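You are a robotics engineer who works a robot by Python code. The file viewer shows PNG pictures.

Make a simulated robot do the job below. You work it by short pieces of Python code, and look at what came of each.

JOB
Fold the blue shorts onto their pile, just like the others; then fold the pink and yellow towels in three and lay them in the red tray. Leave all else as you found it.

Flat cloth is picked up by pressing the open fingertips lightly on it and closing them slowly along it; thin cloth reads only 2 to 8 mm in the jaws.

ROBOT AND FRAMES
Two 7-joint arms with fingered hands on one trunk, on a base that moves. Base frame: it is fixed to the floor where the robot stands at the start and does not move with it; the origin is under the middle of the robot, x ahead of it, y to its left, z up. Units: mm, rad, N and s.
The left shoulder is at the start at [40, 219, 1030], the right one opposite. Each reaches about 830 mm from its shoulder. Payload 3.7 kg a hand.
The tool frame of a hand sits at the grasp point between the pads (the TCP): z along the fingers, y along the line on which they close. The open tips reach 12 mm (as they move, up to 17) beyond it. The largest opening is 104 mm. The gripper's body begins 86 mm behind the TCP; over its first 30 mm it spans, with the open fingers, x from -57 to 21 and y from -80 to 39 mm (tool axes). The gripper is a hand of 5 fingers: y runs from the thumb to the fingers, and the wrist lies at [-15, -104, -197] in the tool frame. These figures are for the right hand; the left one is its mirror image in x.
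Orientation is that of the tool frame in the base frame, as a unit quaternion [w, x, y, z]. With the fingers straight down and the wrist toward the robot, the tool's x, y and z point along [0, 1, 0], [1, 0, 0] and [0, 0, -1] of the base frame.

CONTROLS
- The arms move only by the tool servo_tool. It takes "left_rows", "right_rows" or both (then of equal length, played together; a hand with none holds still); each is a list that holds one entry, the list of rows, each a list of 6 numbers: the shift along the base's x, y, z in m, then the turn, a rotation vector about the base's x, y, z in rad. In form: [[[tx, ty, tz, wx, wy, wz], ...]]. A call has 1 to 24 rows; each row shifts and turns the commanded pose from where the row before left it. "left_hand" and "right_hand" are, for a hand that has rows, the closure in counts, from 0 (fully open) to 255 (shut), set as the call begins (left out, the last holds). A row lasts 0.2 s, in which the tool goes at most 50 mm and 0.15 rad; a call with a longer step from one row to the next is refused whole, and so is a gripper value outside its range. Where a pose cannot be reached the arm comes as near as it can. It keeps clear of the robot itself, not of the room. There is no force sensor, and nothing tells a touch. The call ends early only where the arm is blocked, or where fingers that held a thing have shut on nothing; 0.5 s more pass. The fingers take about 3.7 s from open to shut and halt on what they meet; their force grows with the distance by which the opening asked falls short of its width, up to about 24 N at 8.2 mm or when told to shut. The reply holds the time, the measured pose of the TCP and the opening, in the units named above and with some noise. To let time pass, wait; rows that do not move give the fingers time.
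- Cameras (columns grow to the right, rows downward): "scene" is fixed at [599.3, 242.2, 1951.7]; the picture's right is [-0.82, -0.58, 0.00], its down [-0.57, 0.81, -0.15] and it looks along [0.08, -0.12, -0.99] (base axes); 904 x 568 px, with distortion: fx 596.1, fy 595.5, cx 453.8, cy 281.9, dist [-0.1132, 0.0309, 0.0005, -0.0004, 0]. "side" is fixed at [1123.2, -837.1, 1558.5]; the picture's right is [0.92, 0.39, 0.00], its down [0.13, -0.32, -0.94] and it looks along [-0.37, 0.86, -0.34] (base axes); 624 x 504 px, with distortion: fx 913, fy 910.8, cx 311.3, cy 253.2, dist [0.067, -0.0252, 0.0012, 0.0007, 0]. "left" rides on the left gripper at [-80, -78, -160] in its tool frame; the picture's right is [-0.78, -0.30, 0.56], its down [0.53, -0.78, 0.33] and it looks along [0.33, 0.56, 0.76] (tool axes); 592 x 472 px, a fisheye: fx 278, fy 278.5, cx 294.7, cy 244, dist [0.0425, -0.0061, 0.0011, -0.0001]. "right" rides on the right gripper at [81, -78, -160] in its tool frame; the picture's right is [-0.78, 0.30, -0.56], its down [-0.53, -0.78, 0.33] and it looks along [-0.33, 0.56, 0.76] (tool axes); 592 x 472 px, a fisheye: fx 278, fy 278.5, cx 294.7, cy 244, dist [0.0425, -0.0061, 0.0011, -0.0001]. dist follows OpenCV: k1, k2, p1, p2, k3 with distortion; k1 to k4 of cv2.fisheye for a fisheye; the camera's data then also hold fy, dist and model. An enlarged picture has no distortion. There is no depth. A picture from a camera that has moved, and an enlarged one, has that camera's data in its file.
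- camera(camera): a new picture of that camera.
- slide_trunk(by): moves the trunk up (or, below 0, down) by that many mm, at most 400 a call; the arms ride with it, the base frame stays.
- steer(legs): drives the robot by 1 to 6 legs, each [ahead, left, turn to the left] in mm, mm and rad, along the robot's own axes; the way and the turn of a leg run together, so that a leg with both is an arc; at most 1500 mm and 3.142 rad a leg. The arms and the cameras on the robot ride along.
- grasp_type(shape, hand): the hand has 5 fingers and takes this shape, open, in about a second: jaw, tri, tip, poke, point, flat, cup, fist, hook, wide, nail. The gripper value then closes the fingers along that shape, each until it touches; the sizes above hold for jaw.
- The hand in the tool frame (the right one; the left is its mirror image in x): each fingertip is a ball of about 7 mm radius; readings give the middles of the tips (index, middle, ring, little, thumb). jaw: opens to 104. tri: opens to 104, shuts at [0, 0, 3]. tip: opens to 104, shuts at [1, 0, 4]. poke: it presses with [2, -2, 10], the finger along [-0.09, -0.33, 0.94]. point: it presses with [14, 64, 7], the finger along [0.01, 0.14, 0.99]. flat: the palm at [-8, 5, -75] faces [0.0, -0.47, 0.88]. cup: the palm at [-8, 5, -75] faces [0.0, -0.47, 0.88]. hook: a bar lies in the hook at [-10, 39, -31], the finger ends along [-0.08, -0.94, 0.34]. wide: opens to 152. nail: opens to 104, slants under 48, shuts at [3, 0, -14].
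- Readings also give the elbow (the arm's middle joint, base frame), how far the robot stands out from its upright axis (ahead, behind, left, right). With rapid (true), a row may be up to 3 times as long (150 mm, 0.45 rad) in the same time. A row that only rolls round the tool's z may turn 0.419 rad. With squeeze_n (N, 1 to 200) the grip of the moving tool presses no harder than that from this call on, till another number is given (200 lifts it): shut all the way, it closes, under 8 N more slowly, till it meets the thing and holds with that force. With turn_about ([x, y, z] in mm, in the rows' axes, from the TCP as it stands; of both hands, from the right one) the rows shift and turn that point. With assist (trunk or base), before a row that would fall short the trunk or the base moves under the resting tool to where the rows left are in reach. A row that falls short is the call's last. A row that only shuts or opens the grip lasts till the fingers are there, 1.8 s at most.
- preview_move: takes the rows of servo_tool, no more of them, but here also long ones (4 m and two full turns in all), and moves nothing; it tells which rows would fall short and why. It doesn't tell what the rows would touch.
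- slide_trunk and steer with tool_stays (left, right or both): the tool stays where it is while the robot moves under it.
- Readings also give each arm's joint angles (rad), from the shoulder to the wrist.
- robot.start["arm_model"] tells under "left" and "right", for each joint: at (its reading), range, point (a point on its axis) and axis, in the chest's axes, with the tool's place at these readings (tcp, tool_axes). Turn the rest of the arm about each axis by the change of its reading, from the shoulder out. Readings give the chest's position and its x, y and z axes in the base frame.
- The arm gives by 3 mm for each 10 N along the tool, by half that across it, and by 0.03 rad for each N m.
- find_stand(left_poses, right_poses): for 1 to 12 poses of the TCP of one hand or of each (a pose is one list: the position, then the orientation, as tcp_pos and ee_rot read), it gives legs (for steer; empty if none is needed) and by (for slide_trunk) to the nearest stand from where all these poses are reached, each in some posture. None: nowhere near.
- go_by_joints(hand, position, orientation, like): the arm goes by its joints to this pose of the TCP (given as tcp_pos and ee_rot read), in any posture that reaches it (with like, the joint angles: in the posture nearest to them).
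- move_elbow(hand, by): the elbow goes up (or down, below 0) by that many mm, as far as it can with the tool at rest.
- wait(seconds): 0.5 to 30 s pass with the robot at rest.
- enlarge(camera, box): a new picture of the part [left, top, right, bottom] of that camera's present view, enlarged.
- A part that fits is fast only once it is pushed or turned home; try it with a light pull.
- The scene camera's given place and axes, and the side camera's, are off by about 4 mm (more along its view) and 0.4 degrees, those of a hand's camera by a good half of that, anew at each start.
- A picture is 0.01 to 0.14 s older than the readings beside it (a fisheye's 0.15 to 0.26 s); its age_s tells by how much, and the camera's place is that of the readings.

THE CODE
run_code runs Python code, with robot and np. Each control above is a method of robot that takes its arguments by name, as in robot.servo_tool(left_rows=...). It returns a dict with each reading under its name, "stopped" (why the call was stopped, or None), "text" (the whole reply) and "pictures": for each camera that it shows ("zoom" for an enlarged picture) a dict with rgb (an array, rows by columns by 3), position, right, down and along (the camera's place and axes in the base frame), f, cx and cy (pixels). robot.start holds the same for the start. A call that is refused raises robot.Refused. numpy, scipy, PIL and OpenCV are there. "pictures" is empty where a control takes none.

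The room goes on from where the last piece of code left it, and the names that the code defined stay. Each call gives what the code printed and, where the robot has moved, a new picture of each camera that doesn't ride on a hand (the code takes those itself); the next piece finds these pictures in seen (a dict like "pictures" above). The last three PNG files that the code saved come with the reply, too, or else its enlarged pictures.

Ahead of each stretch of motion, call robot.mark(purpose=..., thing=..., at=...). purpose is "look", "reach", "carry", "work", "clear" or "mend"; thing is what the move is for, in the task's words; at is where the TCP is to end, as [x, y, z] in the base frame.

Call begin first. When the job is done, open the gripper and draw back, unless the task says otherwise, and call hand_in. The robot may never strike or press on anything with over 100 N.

Request:
begin()

```text
The code runs in /workdir/runs/start0.
clock: 0.0
left_tcp_pos: [350.9, 247.8, 1320.0]
left_ee_rot: [-0.002, 0.707, 0.707, -0.004]
left_grip_width: 103.6
left_shape: jaw
left_fingertips: [[-6.5, 57.8, 2.9], [10.6, 58.6, 3.9], [27.6, 59.9, -0.1], [42.8, 56.7, -18.8], [-0.2, -59.0, 1.7]]
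left_joint angles: [-0.164, 2.553, 1.105, 1.157, 2.142, -1.827, 0.496]
left_elbow: [93.0, 379.9, 1299.1]
right_tcp_pos: [355.1, -46.0, 1271.3]
right_ee_rot: [0.003, 0.705, 0.71, 0.002]
right_grip_width: 103.6
right_shape: jaw
right_fingertips: [[6.0, 58.0, 3.5], [-11.2, 58.6, 4.4], [-28.2, 58.3, 0.5], [-42.7, 57.4, -18.8], [0.5, -59.3, 1.6]]
right_joint angles: [2.724, 0.307, -1.618, 1.297, 2.011, -1.794, 1.023]
right_elbow: [165.9, -296.1, 1312.3]
trunk travel left (down, up): [-267.0, 204.0]
robot x, y, heading: [0.8, -0.4, -0.001]
stands out: [430.0, 410.0, 460.0, 360.0]
chest position: [-0.1, 0.8, 1029.7]
chest axes: [[1.0, 0.0, -0.0001], [0.0, 1.0, -0.0008], [0.0001, 0.0008, 1.0]]
at 0 s; pictures: scene, side
```

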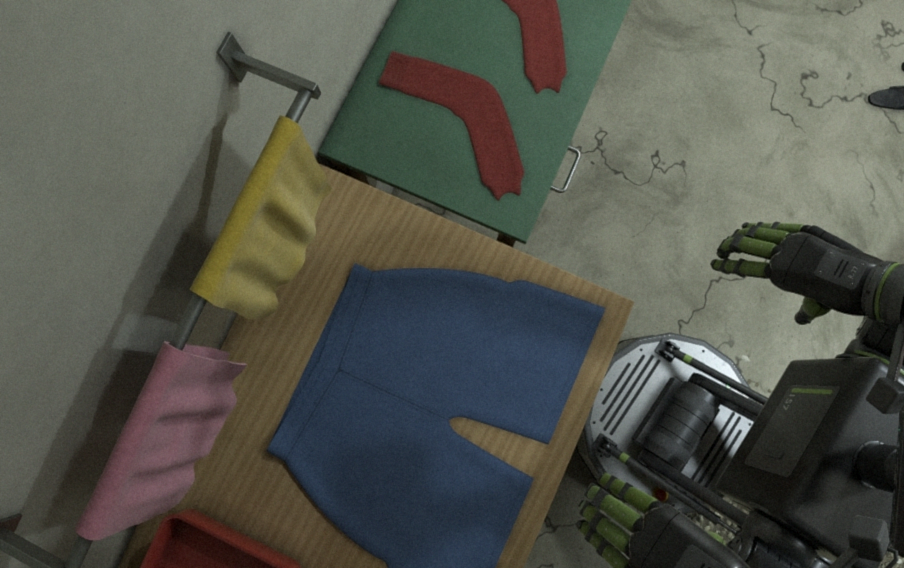

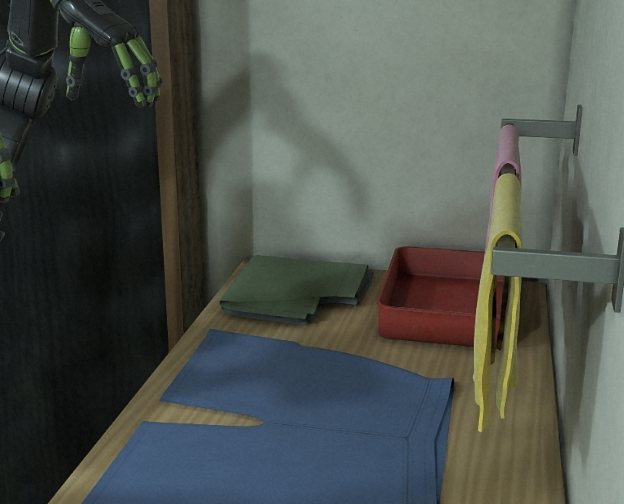

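```python
import numpy as np, cv2
from PIL import Image
print(robot.start.keys())
for k,v in robot.start['pictures'].items():
    print(k,{a:b for a,b in v.items() if a!='rgb'})
print(robot.start['arm_model'])
def save(p,name,s=1):
    im=Image.fromarray(p['rgb'])
    if s!=1: im=im.resize((int(im.width*s),int(im.height*s)),Image.LANCZOS)
    im.save(name)
L0=robot.camera(camera='left')['pictures']['left']; R0=robot.camera(camera='right')['pictures']['right']
save(L0,'l0.png',2); save(R0,'r0.png',2)
z=robot.enlarge(camera='side',box=[200,230,400,350])['pictures']['zoom']
print({a:b for a,b in z.items() if a!='rgb'}, z['rgb'].shape)
save(z,'z0.png')
print({a:b for a,b in L0.items() if a!='rgb'})
```

```text
dict_keys(['stopped', 'text', 'clock', 'left_tcp_pos', 'left_ee_rot', 'left_grip_width', 'left_shape', 'left_fingertips', 'left_joint angles', 'left_elbow', 'right_tcp_pos', 'right_ee_rot', 'right_grip_width', 'right_shape', 'right_fingertips', 'right_joint angles', 'right_elbow', 'trunk travel left (down, up)', 'robot x, y, heading', 'stands out', 'chest position', 'chest axes', 'pictures', 'arm_model'])
scene {'position': array([ 599.3,  242.2, 1951.7]), 'right': array([-0.8162, -0.5778,  0.    ]), 'down': array([-0.5717,  0.8075, -0.1452]), 'along': array([ 0.0839, -0.1185, -0.9894]), 'f': 596.1, 'cx': 453.8, 'cy': 281.9, 'fy': 595.5, 'dist': array([-0.1132,  0.0309,  0.0005, -0.0004,  0.    ]), 'model': 'radial', 'age_s': 0.08}
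right {'position': array([ 275.3,   34.8, 1431.4]), 'right': array([ 0.2978, -0.7728,  0.5604]), 'down': array([-0.7714, -0.5406, -0.3356]), 'along': array([ 0.5623, -0.3323, -0.7572]), 'f': 278.0, 'cx': 294.7, 'cy': 244.0, 'fy': 278.5, 'dist': array([ 0.0425, -0.0061,  0.0011, -0.0001]), 'model': 'fisheye', 'age_s': 0.185}
left {'position': array([ 274.7,  167.8, 1480.3]), 'right': array([-0.3019, -0.7784, -0.5503]), 'down': array([-0.7795,  0.534 , -0.3276]), 'along': array([ 0.5488,  0.3301, -0.7679]), 'f': 278.0, 'cx': 294.7, 'cy': 244.0, 'fy': 278.5, 'dist': array([ 0.0425, -0.0061,  0.0011, -0.0001]), 'model': 'fisheye', 'age_s': 0.195}
side {'position': array([1123.2, -837.1, 1558.5]), 'right': array([0.9202, 0.3914, 0.    ]), 'down': array([ 0.1341, -0.3153, -0.9395]), 'along': array([-0.3677,  0.8645, -0.3426]), 'f': 913.0, 'cx': 311.3, 'cy': 253.2, 'fy': 910.8, 'dist': array([ 0.067 , -0.0252,  0.0012,  0.0007,  0.    ]), 'model': 'radial', 'age_s': 0.069}
{'left': {'at': [-0.16354, 2.55377, 1.10532, 1.15663, 2.14222, -1.82666, 0.49515], 'range': [[-1.15192, 2.96706], [-0.40143, 2.56563], [-2.56563, 2.56563], [0.03491, 2.51327], [-2.86234, 2.86234], [-2.00713, 2.00713], [-3.00197, 3.00197]], 'point': [[39.9, 149.8, 0.7], [39.9, 218.3, 0.8], [52.8, 271.0, 78.9], [93.3, 379.1, 269.6], [141.6, 352.3, 348.0], [247.9, 261.1, 489.5], [280.6, 261.0, 445.3]], 'axis': [[0.0, -1.0, -0.0008], [0.9867, 0.0001, -0.1627], [-0.1354, -0.5539, -0.8215], [0.8412, 0.3738, -0.3907], [-0.5337, 0.4581, -0.7109], [-0.382, -0.8805, -0.2806], [-0.5948, 0.0019, 0.8039]], 'slides': [False, False, False, False, False, False, False], 'tcp': [350.6, 245.7, 291.4], 'tool_axes': [[0.0001, 1.0, -0.0022], [1.0, -0.0002, -0.0087], [-0.0087, -0.0022, -1.0]]}, 'right': {'at': [2.72498, 0.30683, -1.61757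, 1.29661, 2.01062, -1.79455, 1.02329], 'range': [[-1.15192, 2.96706], [-0.40143, 2.56563], [-2.56563, 2.56563], [0.03491, 2.51327], [-2.86234, 2.86234], [-2.00713, 2.00713], [-3.00197, 3.00197]], 'point': [[39.9, -151.4, 0.5], [39.9, -220.0, 0.4], [76.6, -248.8, 83.3], [165.6, -297.0, 282.0], [196.8, -229.7, 342.8], [249.2, -63.6, 439.1], [282.5, -63.4, 395.4]], 'axis': [[0.0, -1.0, -0.0008], [0.9145, 0.0003, -0.4046], [0.3857, -0.3027, 0.8715], [-0.9078, 0.0442, 0.4171], [0.2631, 0.8345, 0.4841], [0.6822, -0.5157, 0.5183], [0.6068, 0.0038, -0.7948]], 'slides': [False, False, False, False, False, False, False], 'tcp': [354.7, -48.0, 242.5], 'tool_axes': [[-0.0069, 1.0, -0.0004], [1.0, 0.0069, 0.0063], [0.0063, -0.0004, -1.0]]}}
{'position': array([1123.2, -837.1, 1558.5]), 'right': array([0.9202, 0.3914, 0.    ]), 'down': array([ 0.1341, -0.3153, -0.9395]), 'along': array([-0.3677,  0.8645, -0.3426]), 'f': 2850.9, 'cx': 347.1, 'cy': 136.4, 'age_s': 0.069} (503, 624, 3)
{'position': array([ 274.7,  167.8, 1480.3]), 'right': array([-0.3019, -0.7784, -0.5503]), 'down': array([-0.7795,  0.534 , -0.3276]), 'along': array([ 0.5488,  0.3301, -0.7679]), 'f': 278.0, 'cx': 294.7, 'cy': 244.0, 'fy': 278.5, 'dist': array([ 0.0425, -0.0061,  0.0011, -0.0001]), 'model': 'fisheye', 'age_s': 0.195}
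at 0 s; pictures: l0.png, r0.png, z0.png
```

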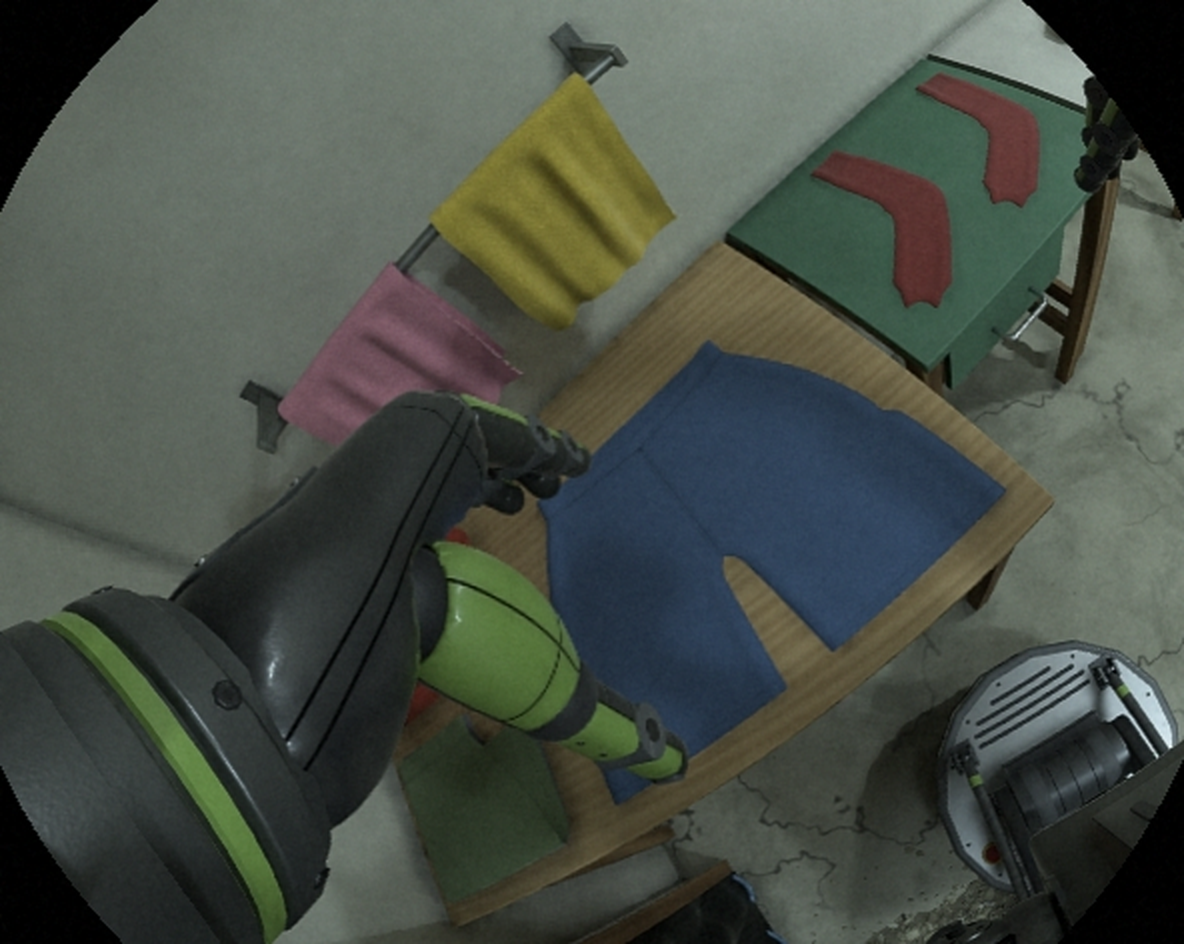

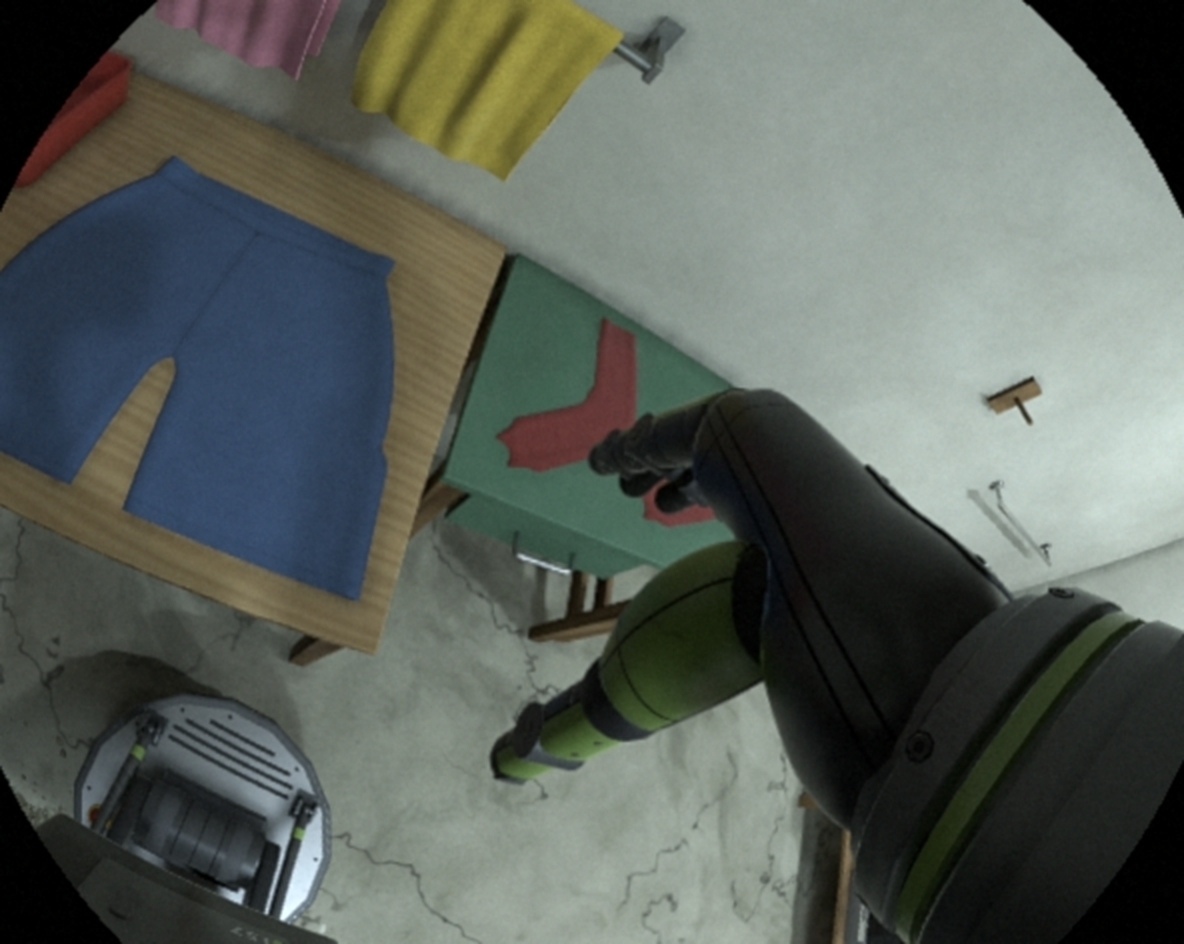

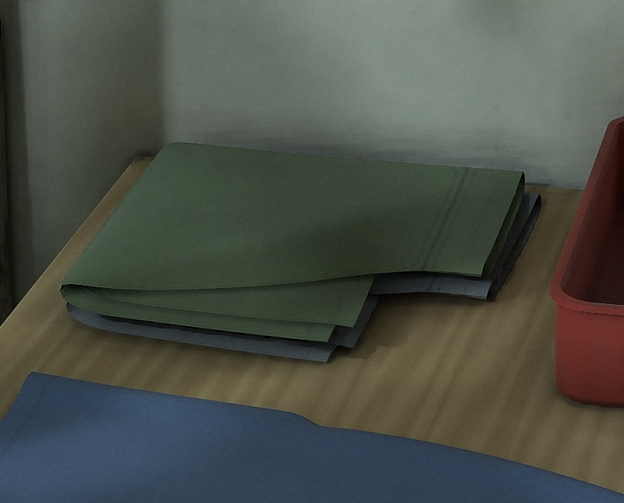

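```python
def ray(p,u,v):
    f=p['f']; fy=p.get('fy',f)
    K=np.array([[f,0,p['cx']],[0,fy,p['cy']],[0,0,1.]])
    pt=np.array([[[u,v]]],float)
    m=p.get('model')
    if m=='fisheye':
        x=(u-p['cx'])/f; y=(v-p['cy'])/fy; td=np.hypot(x,y); k=p['dist']; t=td
        for i in range(30):
            t=t-(t*(1+k[0]*t**2+k[1]*t**4+k[2]*t**6+k[3]*t**8)-td)/(1+3*k[0]*t**2+5*k[1]*t**4+7*k[2]*t**6+9*k[3]*t**8)
        c=np.array([np.sin(t)*x/max(td,1e-9),np.sin(t)*y/max(td,1e-9),np.cos(t)])
    elif m=='radial':
        n=cv2.undistortPointsIter(pt,K,np.array(p['dist']),None,None,(3,100,1e-9))[0,0]; c=np.array([n[0],n[1],1])
    else:
        c=np.array([(u-p['cx'])/f,(v-p['cy'])/fy,1])
    d=c[0]*np.array(p['right'])+c[1]*np.array(p['down'])+c[2]*np.array(p['along'])
    return np.array(p['position'],float),d/np.linalg.norm(d)
def onz(p,u,v,z):
    o,d=ray(p,u,v); return o+d*(z-o[2])/d[2]
def onx(p,u,v,x):
    o,d=ray(p,u,v); return o+d*(x-o[0])/d[0]
def proj(p,P):
    P=np.atleast_2d(np.array(P,float))-np.array(p['position'])
    c=np.stack([P@np.array(p['right']),P@np.array(p['down']),P@np.array(p['along'])],1)
    f=p['f']; fy=p.get('fy',f); m=p.get('model')
    if m=='fisheye':
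        r=np.hypot(c[:,0],c[:,1]); t=np.arctan2(r,c[:,2]); k=p['dist']
        td=t*(1+k[0]*t**2+k[1]*t**4+k[2]*t**6+k[3]*t**8); x=td*c[:,0]/np.maximum(r,1e-9); y=td*c[:,1]/np.maximum(r,1e-9)
    else:
        x=c[:,0]/c[:,2]; y=c[:,1]/c[:,2]
        if m=='radial':
            k1,k2,p1,p2,k3=p['dist']; r2=x*x+y*y; s=1+k1*r2+k2*r2**2+k3*r2**3
            x,y=x*s+2*p1*x*y+p2*(r2+2*x*x), y*s+p1*(r2+2*y*y)+2*p2*x*y
    return np.stack([x*f+p['cx'],y*fy+p['cy']],1)
def tri(*obs):
    A=np.zeros((3,3)); b=np.zeros(3); rs=[]
    for p,u,v in obs:
        o,d=ray(p,u,v); M=np.eye(3)-np.outer(d,d); A+=M; b+=M@o; rs.append((o,M))
    X=np.linalg.solve(A,b)
    return X.round(1),[round(float(np.linalg.norm(M@(X-o))),1) for o,M in rs]
SC0=robot.start['pictures']['scene']; SD0=robot.start['pictures']['side']
print('waist R',tri((SC0,357,265),(L0,709/2,340/2),(R0,392/2,260/2)))
print('waist L',tri((SC0,267,451),(SD0,454,378),(L0,538/2,504/2),(R0,175/2,156/2)))
print('hem R out',tri((SC0,605,308),(L0,1006/2,490/2),(R0,360/2,599/2)))
print('hem R in',tri((SC0,548,443),(SD0,143,421),(L0,835/2,651/2),(R0,124/2,510/2)))
print('hem L in',tri((SC0,532,477),(SD0,161,400),(L0,787/2,687/2),(R0,72/2,484/2)))
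print('hem L out',tri((SD0,211,329),(L0,617/2,804/2)))
print('crotch',tri((SC0,450,421),(SD0,263,423),(L0,727/2,556/2),(R0,170/2,357/2)))
print('table corner',tri((SC0,633,302),(L0,1054/2,503/2),(R0,376/2,654/2)))
print('table corner far R',tri((L0,724/2,241/2),(R0,506/2,247/2)))
z1=robot.enlarge(camera='side',box=[212,265,312,335])['pictures']['zoom']; save(z1,'z1.png',1.5)
z2=robot.enlarge(camera='side',box=[285,250,385,330])['pictures']['zoom']; save(z2,'z2.png',1.5)
z3=robot.enlarge(camera='left',box=[180,340,310,470])['pictures']['zoom']; save(z3,'z3.png',1.5)
```

```text
waist R (array([866.4, 185.3, 810.1]), [3.6, 11.4, 8.4])
waist L (array([796.1, 568. , 807.3]), [6.8, 1.7, 11.8, 4.9])
hem R out (array([425.9, -26.8, 805.3]), [3.5, 6.0, 5.1])
hem R in (array([369.4, 248.1, 797.9]), [5.8, 2.2, 5.4, 1.5])
hem L in (array([358.1, 318.6, 796.3]), [5.2, 2.0, 4.4, 1.3])
hem L out (array([303.8, 586.8, 805.2]), [0.3, 0.3])
crotch (array([547.2, 321.3, 796.4]), [5.5, 1.3, 9.3, 4.9])
table corner (array([383.3, -73.7, 785.5]), [3.2, 5.9, 5.4])
table corner far R (array([917.3,  67.2, 913.3]), [6.4, 6.4])
at 0 s; pictures: z1.png, z2.png, z3.png
```

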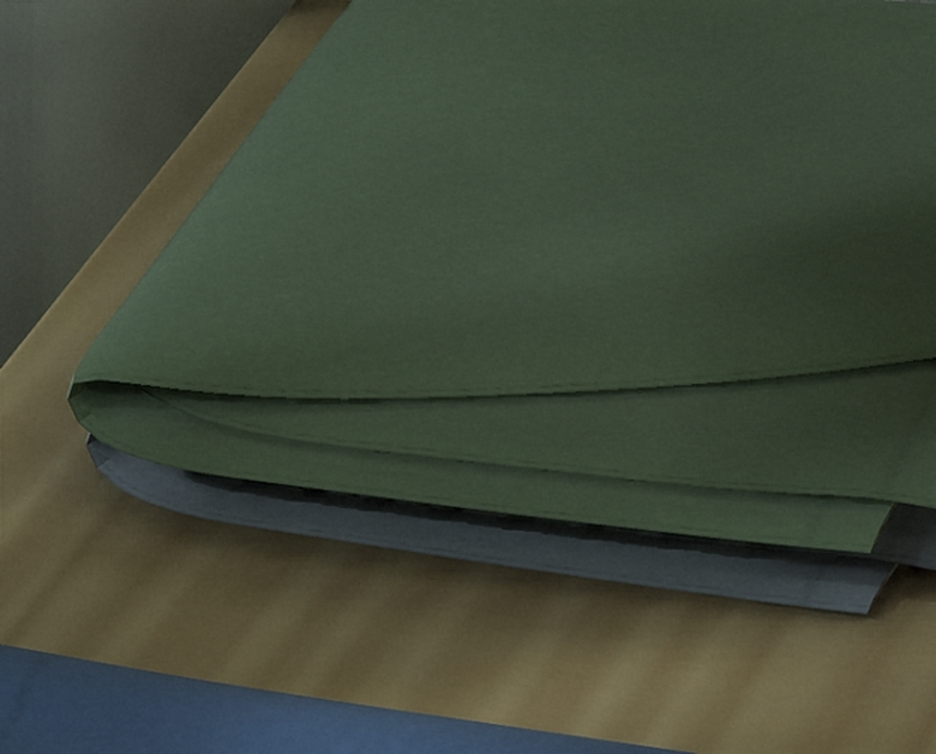

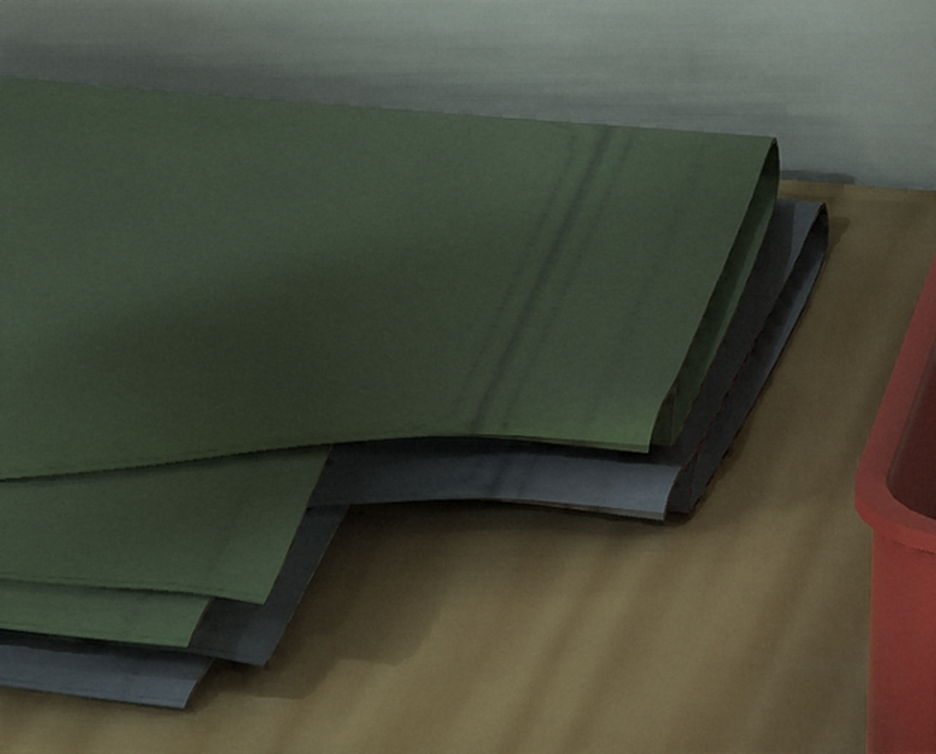

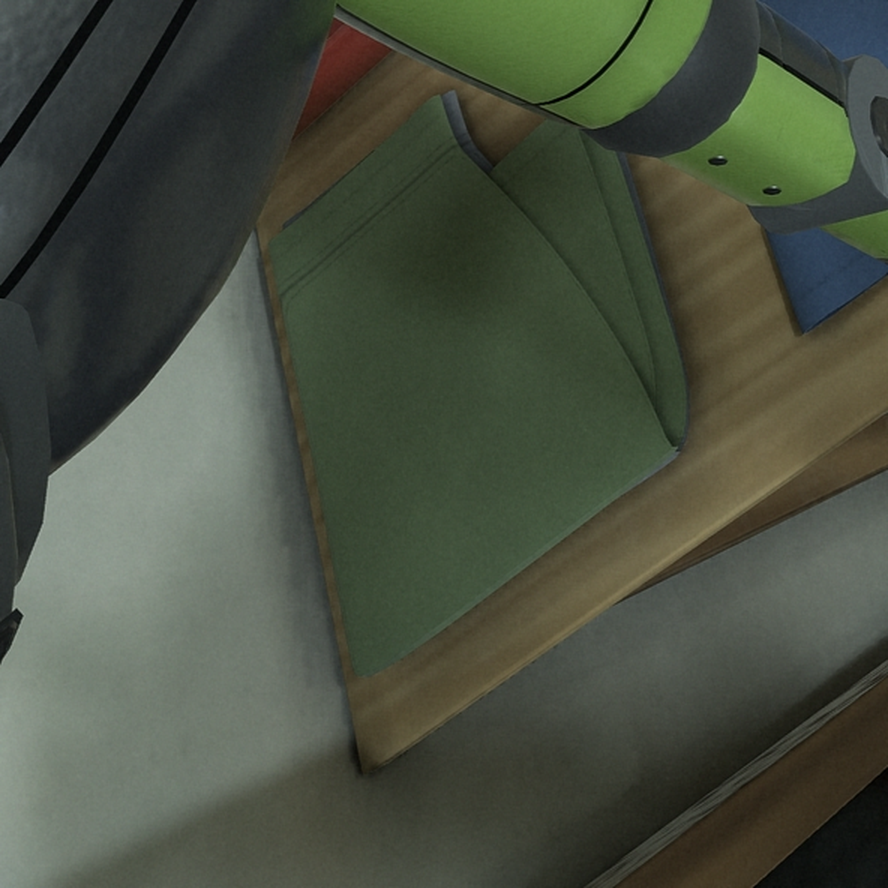

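```python
s=1/1.5
print('green waist -y corner',tri((z2,648*s,450*s),(z3,440*s,95*s)))
print('green waist +y corner',tri((z2,776*s,139*s),(z3,270*s,245*s)))
print('green fold -y',tri((z1,76*s,380*s),(z3,680*s,449*s)))
print('green fold +y',tri((z,170,143),(z3,362*s,677*s)))
print('grey waist -y',tri((z2,663*s,519*s),(z3,455*s,90*s)))
print('table corner near L',tri((z,133,158),(z3,362*s,772*s)))
for nm,(u,v),zz in [('green hem up',(266,603),815),('green hem low',(190,646),808),('grey hem up',(263,665),802),('grey hem low',(186,708),797)]:
    print(nm,onz(z2,u*s,v*s,zz).round())
def ortho(p,zz,x0=200,x1=1150,y0=-200,y1=1150,res=1.25):
    xs=np.arange(x1,x0,-res); ys=np.arange(y1,y0,-res)
    X,Y=np.meshgrid(xs,ys,indexing='ij')
    P=np.stack([X.ravel(),Y.ravel(),np.full(X.size,zz)],1)
    uv=proj(p,P).astype(np.float32).reshape(X.shape+(2,))
    im=cv2.remap(p['rgb'],uv[...,0],uv[...,1],cv2.INTER_CUBIC)
    im=np.clip(im.astype(float)*1.5,0,255).astype(np.uint8)
    for x in range(int(np.ceil(x0/100)*100),x1,100):
        r=int((x1-x)/res); cv2.line(im,(0,r),(im.shape[1],r),(255,255,255),1); cv2.putText(im,str(x),(2,r-2),0,0.45,(255,255,0),1)
    for y in range(int(np.ceil(y0/100)*100),y1,100):
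        c=int((y1-y)/res); cv2.line(im,(c,0),(c,im.shape[0]),(255,255,255),1); cv2.putText(im,str(y),(c+2,12),0,0.45,(255,255,0),1)
    return im
Image.fromarray(ortho(SC0,797)).save('o1.png')
Image.fromarray(ortho(SD0,797)).save('o2.png')
Image.fromarray(ortho(L0,797)).save('o3.png')
```

```text
green waist -y corner (array([517.4, 812.9, 818.1]), [1.6, 1.6])
green waist +y corner (array([480.6, 998.5, 821.2]), [2.4, 2.4])
green fold -y (array([274.3, 675.6, 825.2]), [2.7, 2.7])
green fold +y (array([224.2, 938.6, 828.3]), [1.1, 1.1])
grey waist -y (array([521.1, 813.7, 801.8]), [1.4, 1.4])
table corner near L (array([176.4, 976.8, 799. ]), [2.8, 2.8])
green hem up [469. 712. 815.]
green hem low [457. 699. 808.]
grey hem up [470. 708. 802.]
grey hem low [459. 691. 797.]
at 0 s; pictures: o1.png, o2.png, o3.png
```

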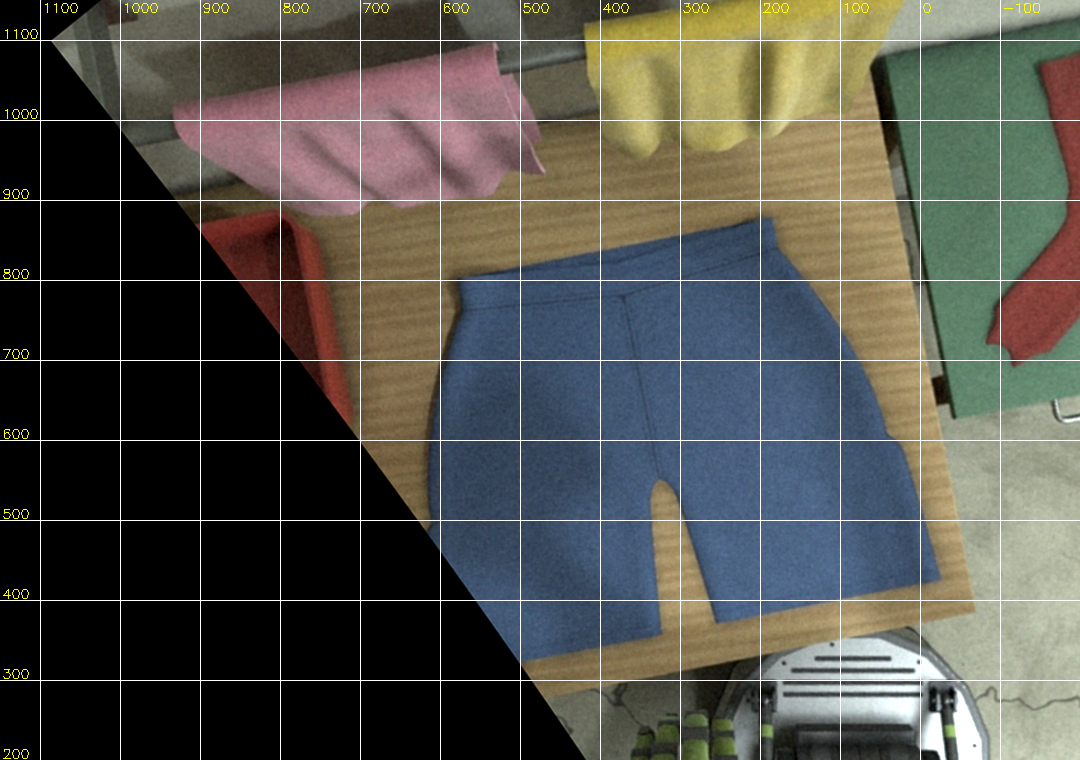

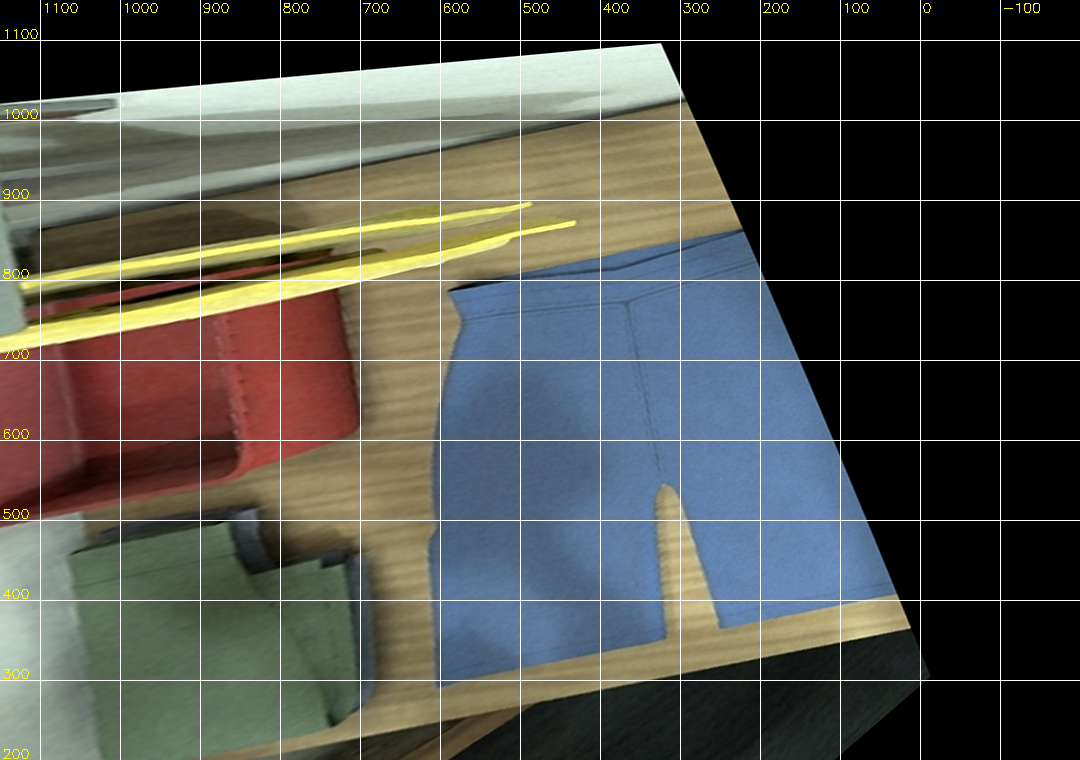

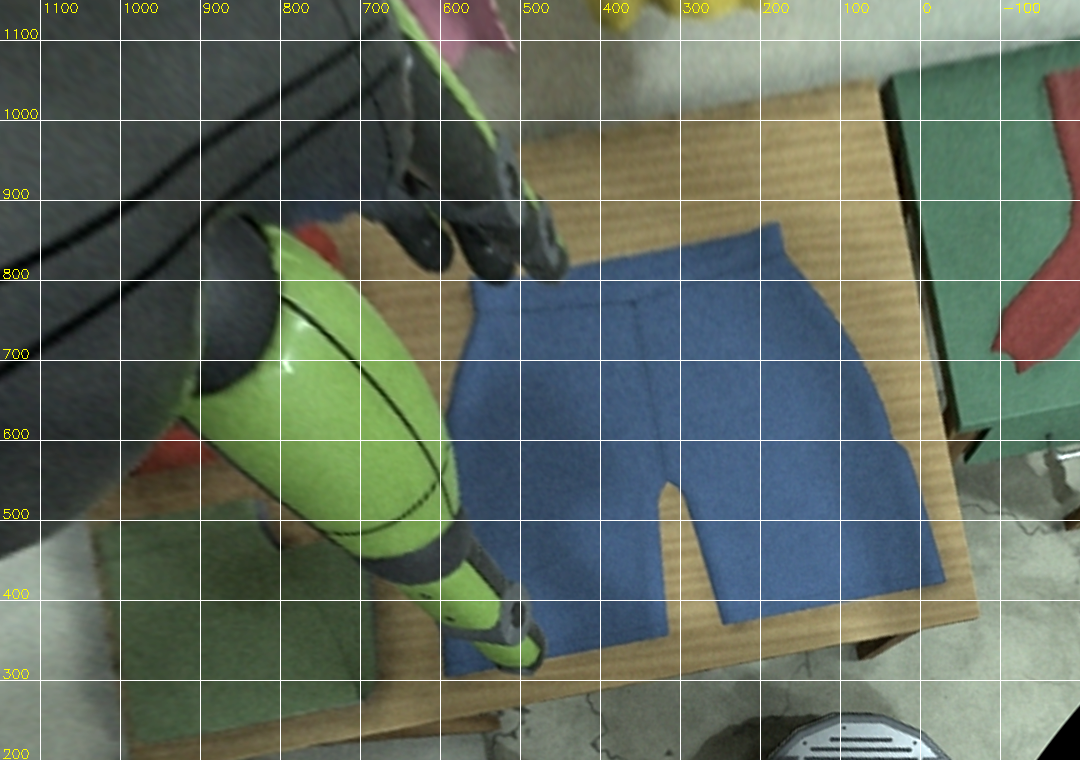

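```python
TH=np.radians(11.0); U=np.array([np.cos(TH),np.sin(TH),0]); V=np.array([-np.sin(TH),np.cos(TH),0]); Z=np.array([0,0,1.]); O=np.array([385,-69,0.])
def T(P): P=np.array(P,float)-O; return np.array([P@U,P@V,P[2]])
def B(u,v=None,zz=None):
    if v is None: u,v,zz=u
    return O+u*U+v*V+zz*Z
def tt(*o):
    X,e=tri(*o); return T(X).round(),e
print('yellow top R',tt((SC0,288,118),(L0,578/2,75/2),(R0,622/2,35/2),(SD0,506,234)))
print('yellow top L',tt((SC0,192,288),(L0,431/2,215/2)))
print('yellow bottom R',tt((SC0,333,185),(L0,677/2,216/2),(R0,505/2,179/2),(SD0,481,431)))
print('yellow bottom R2',tt((L0,677/2,216/2),(R0,505/2,179/2),(SD0,481,431)))
print('pink top R',tt((SC0,165,343),(L0,392/2,265/2),(SD0,507,164)))
print('pink top L',tt((SC0,78,531),(L0,280/2,408/2),(SD0,508,126)))
print('pink bottom R',tt((SC0,246,364),(L0,523/2,374/2),(R0,297/2,78/2)))
print('bracket R end',tt((SC0,318,90),(L0,625/2,58/2),(R0,650/2,78/2),(SD0,495,260)))
print('bracket R wall',tt((SC0,232,57),(L0,572/2,42/2),(SD0,620,268)))
za=robot.enlarge(camera='side',box=[440,100,624,440])['pictures']['zoom']; save(za,'za.png',1.5)
zb=robot.enlarge(camera='side',box=[370,230,560,380])['pictures']['zoom']; save(zb,'zb.png',1.5)
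zc=robot.enlarge(camera='side',box=[380,365,480,500])['pictures']['zoom']; save(zc,'zc.png',1.5)
print(za['rgb'].shape,zb['rgb'].shape,zc['rgb'].shape)
```

```text
yellow top R (array([ 589.,   65., 1240.]), [4.3, 11.6, 10.3, 1.0])
yellow top L (array([ 610.,  305., 1225.]), [4.5, 4.5])
yellow bottom R (array([577.,  73., 990.]), [4.9, 11.5, 12.1, 1.2])
yellow bottom R2 (array([575.,  75., 990.]), [11.1, 11.8, 2.2])
pink top R (array([ 593.,  380., 1235.]), [11.5, 8.7, 8.0])
pink top L (array([ 591.,  625., 1238.]), [10.9, 10.0, 7.7])
pink bottom R (array([580., 396., 978.]), [4.1, 13.1, 9.5])
bracket R end (array([ 578.,   10., 1224.]), [4.8, 14.0, 8.0, 4.7])
bracket R wall (array([ 703.,    7., 1230.]), [7.9, 6.6, 3.0])
(503, 624, 3) (503, 624, 3) (503, 624, 3)
at 0 s; pictures: za.png, zb.png, zc.png
```

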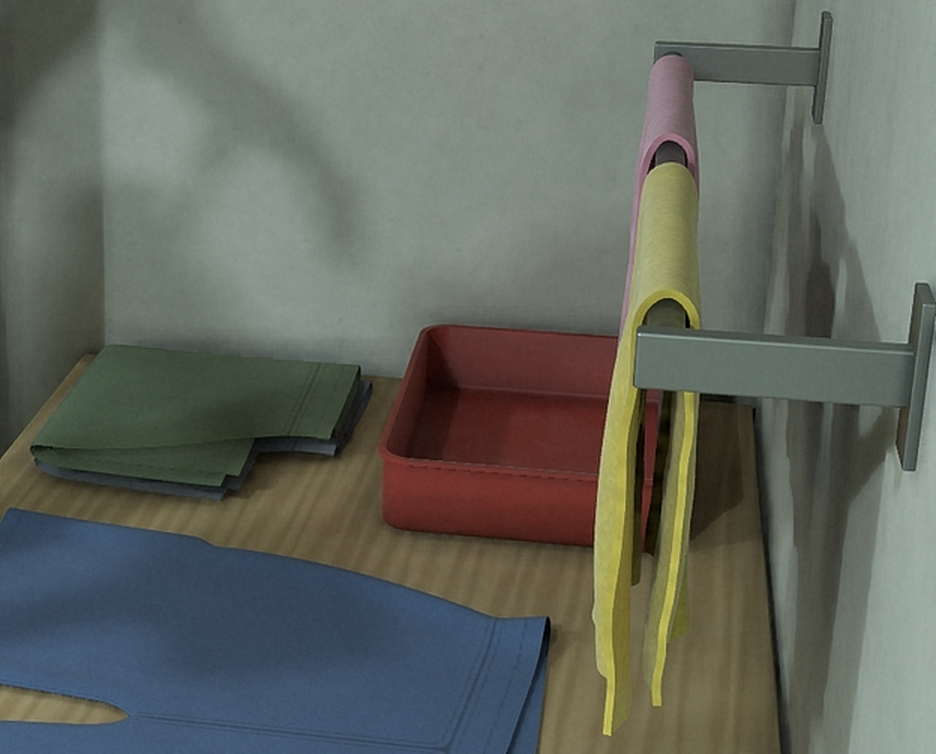

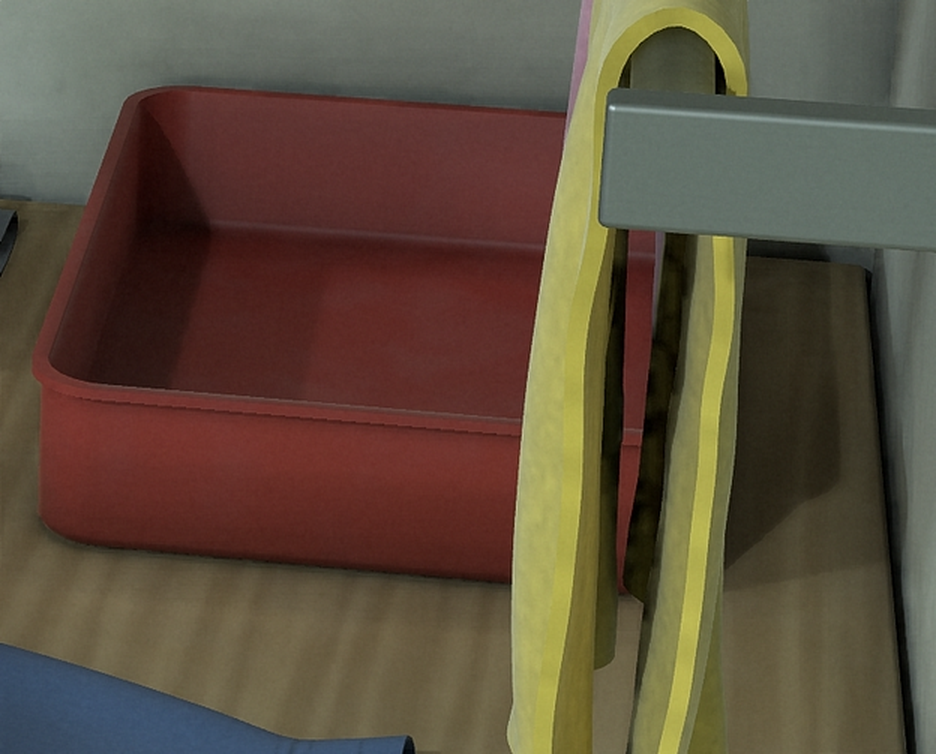

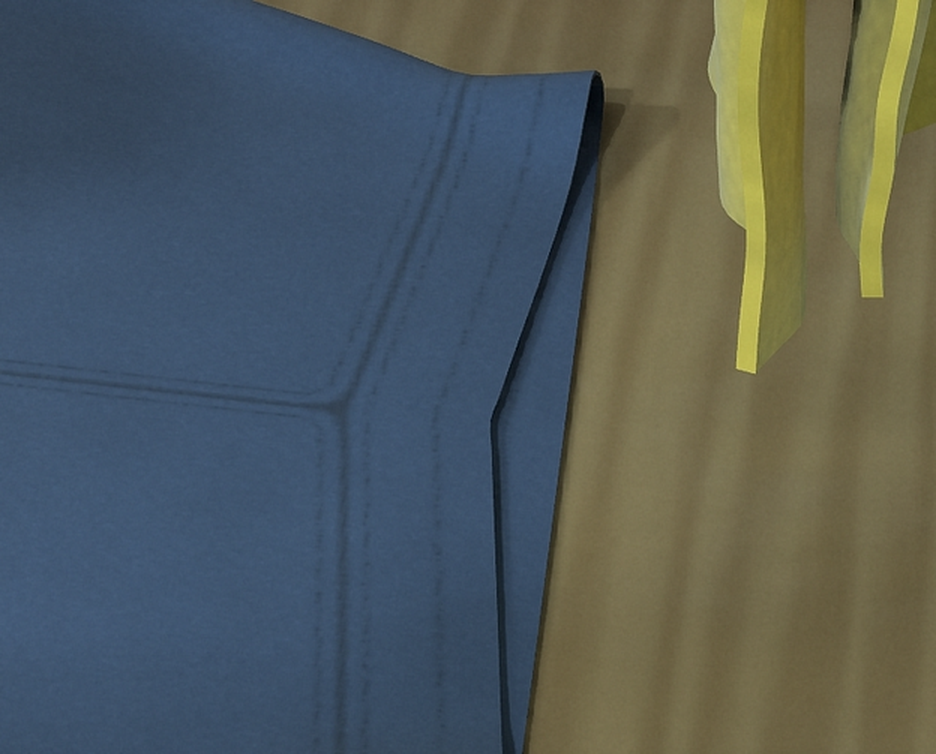

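```python
a=robot.enlarge(camera='scene',box=[560,300,904,568])['pictures']['zoom']
b=robot.enlarge(camera='left',box=[200,300,592,472])['pictures']['zoom']
c=robot.enlarge(camera='side',box=[0,100,300,504])['pictures']['zoom']
def saveb(p,name,s=1,g=0.6):
    im=Image.fromarray((255*(p['rgb']/255.)**g).astype(np.uint8))
    if s!=1: im=im.resize((int(im.width*s),int(im.height*s)),Image.LANCZOS)
    im.save(name)
saveb(a,'a.png',1.2); saveb(b,'b.png',1.8); saveb(c,'c.png',1.6)
print(a['rgb'].shape,b['rgb'].shape,c['rgb'].shape)
```

```text
(571, 904, 3) (592, 592, 3) (503, 624, 3)
at 0 s; pictures: a.png, b.png, c.png
```

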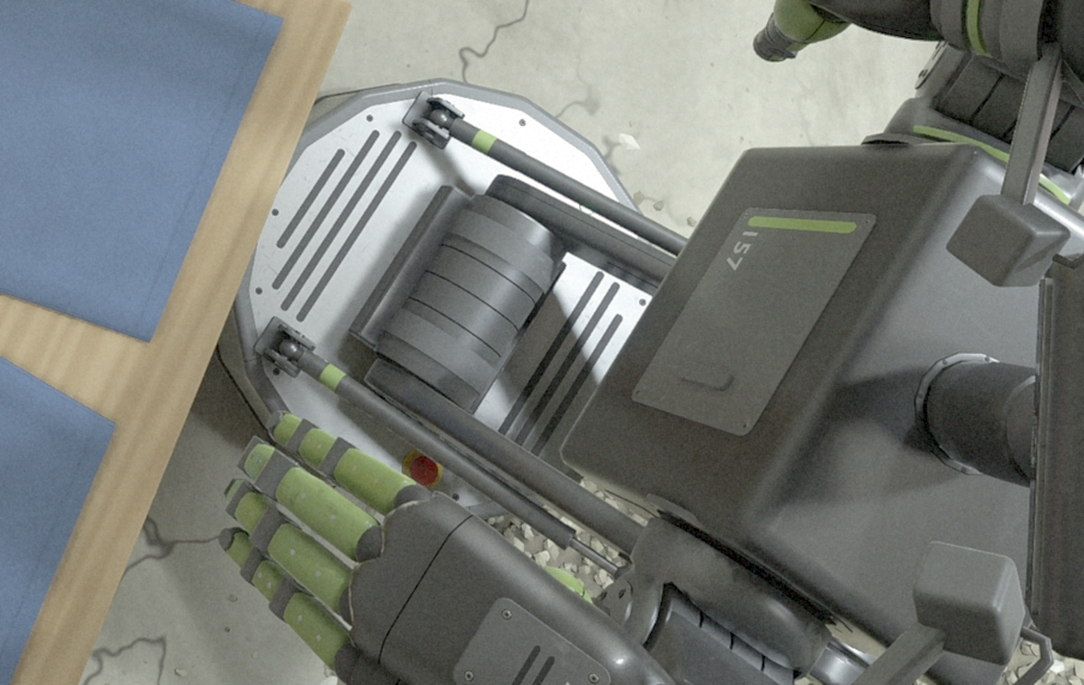

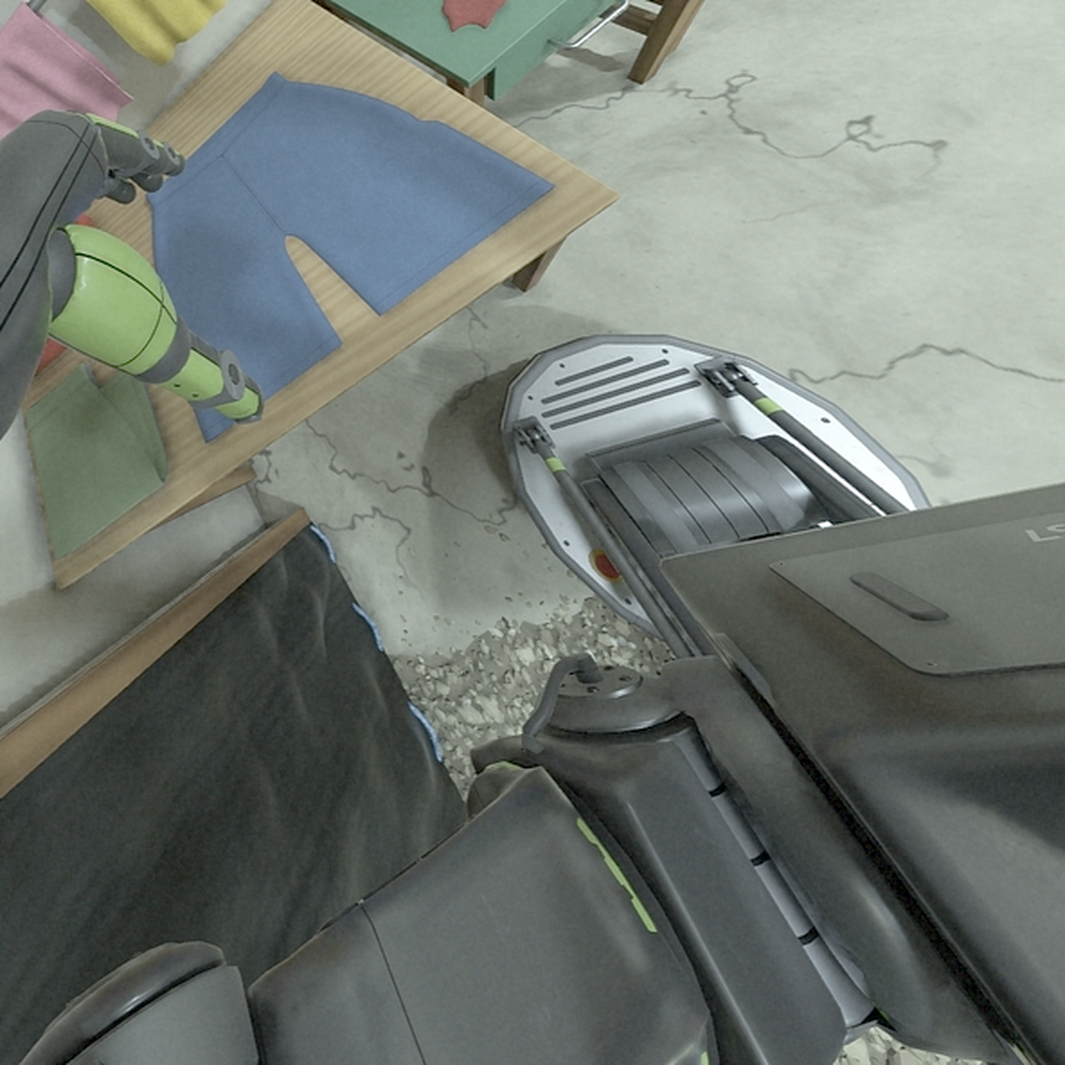

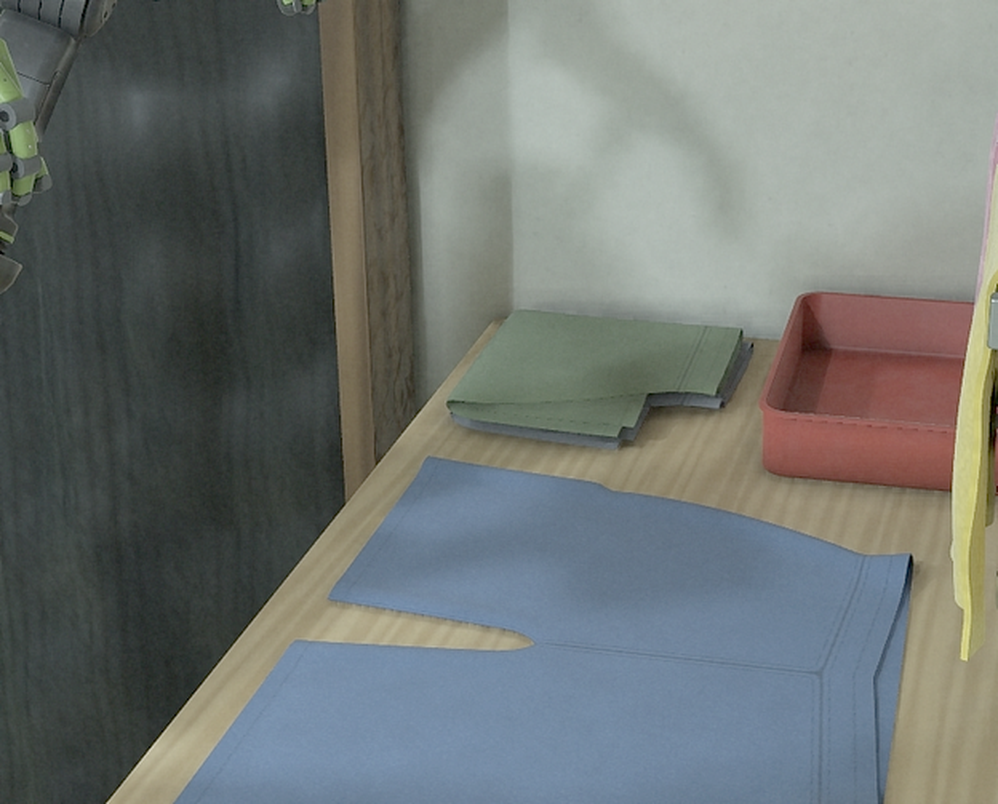

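```python
print('chest lower left corner',tri((a,562/1.2,455/1.2),(b,662/1.8,560/1.8)))
print('estop',tri((a,424/1.2,468/1.2),(b,606/1.8,565/1.8)))
print('strut L',tri((a,288/1.2,350/1.2),(b,533/1.8,435/1.8)))
print('strut R',tri((a,440/1.2,120/1.2),(b,728/1.8,377/1.8)))
print('panel corner',tri((a,633/1.2,400/1.2),(b,770/1.8,563/1.8)))
for nm,(u,v) in dict(doorbottom1=(310,525),doorbottom2=(440,760),frame=(303,510),legL=(252,480),legR=(527,290)).items():
    print(nm,T(onz(b,u/1.8,v/1.8,0)).round())
for (u,v) in [(620,335),(510,400),(505,440),(720,350),(560,560)]:
    print('base',onz(b,u/1.8,v/1.8,240).round())
# enlarged corner views for accurate correspondences
def zoom_at(cam,p,P,half):
    uv=proj(p,P)[0]; H,W=p['rgb'].shape[:2]
    l=int(np.clip(uv[0]-half,0,W-2*half)); t=int(np.clip(uv[1]-half,0,H-2*half))
    return robot.enlarge(camera=cam,box=[l,t,l+2*half,t+2*half])['pictures']['zoom']
pts=dict(hemRo=[426,-25,797],hemRi=[369,250,797],hemLi=[358,320,797],hemLo=[304,592,797],seam=[778,368,800],tcorner=[385,-69,795])
cams=dict(scene=SC0,side=SD0,left=L0,right=R0)
ZZ={}
tiles=[]
for cn,p in cams.items():
    row=[]
    for pn,P in pts.items():
        uv=proj(p,P)[0]; H,W=p['rgb'].shape[:2]
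        if 0<uv[0]<W and 0<uv[1]<H:
            q=zoom_at(cn,p,P,25); ZZ[cn,pn]=q
            c0=proj(q,P)[0]; 
            M=np.float32([[1,0,100-round(c0[0])],[0,1,100-round(c0[1])]])
            q['off']=(round(c0[0])-100,round(c0[1])-100)
            im=cv2.warpAffine((255*(q['rgb']/255.)**0.6).astype(np.uint8),M,(200,200))
        else: im=np.zeros((200,200,3),np.uint8)
        row.append(im)
    tiles.append(np.hstack(row))
Image.fromarray(np.vstack(tiles)).save('tiles.png')
print({k:(round(v['f']),v['rgb'].shape) for k,v in ZZ.items()})
```

```text
chest lower left corner (array([ 90.3, 141. , 872.8]), [4.2, 4.2])
estop (array([-118. ,  190.4,  155.1]), [1.9, 1.9])
strut L (array([109.8, 168. , 201.1]), [4.6, 4.6])
strut R (array([ 110.3, -170.6,  220.5]), [4.8, 4.8])
panel corner (array([100.9,  87.8, 942.8]), [3.3, 3.3])
doorbottom1 [-167.  941.    0.]
doorbottom2 [-634.  935.    0.]
frame [-130.  937.    0.]
legL [   5. 1047.    0.]
legR [ 4. 31.  0.]
base [226. -85. 240.]
base [184. 162. 240.]
base [122. 216. 240.]
base [ 152. -192.  240.]
base [-73. 252. 240.]
{('scene', 'hemRo'): (6727, (571, 904, 3)), ('scene', 'hemRi'): (6556, (571, 904, 3)), ('scene', 'hemLi'): (6490, (571, 904, 3)), ('scene', 'seam'): (6680, (571, 904, 3)), ('scene', 'tcorner'): (6692, (571, 904, 3)), ('side', 'hemRi'): (9215, (503, 624, 3)), ('side', 'hemLi'): (9200, (503, 624, 3)), ('side', 'hemLo'): (9171, (503, 624, 3)), ('side', 'seam'): (9230, (503, 624, 3)), ('left', 'hemRo'): (1932, (592, 592, 3)), ('left', 'hemRi'): (2208, (592, 592, 3)), ('left', 'hemLi'): (2208, (592, 592, 3)), ('left', 'hemLo'): (2208, (592, 592, 3)), ('left', 'seam'): (2208, (592, 592, 3)), ('left', 'tcorner'): (1663, (592, 592, 3)), ('right', 'hemRo'): (2208, (592, 592, 3)), ('right', 'hemRi'): (1593, (592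, 592, 3)), ('right', 'hemLi'): (1314, (592, 592, 3)), ('right', 'seam'): (1843, (592, 592, 3)), ('right', 'tcorner'): (2208, (592, 592, 3))}
at 0 s; pictures: tiles.png
```

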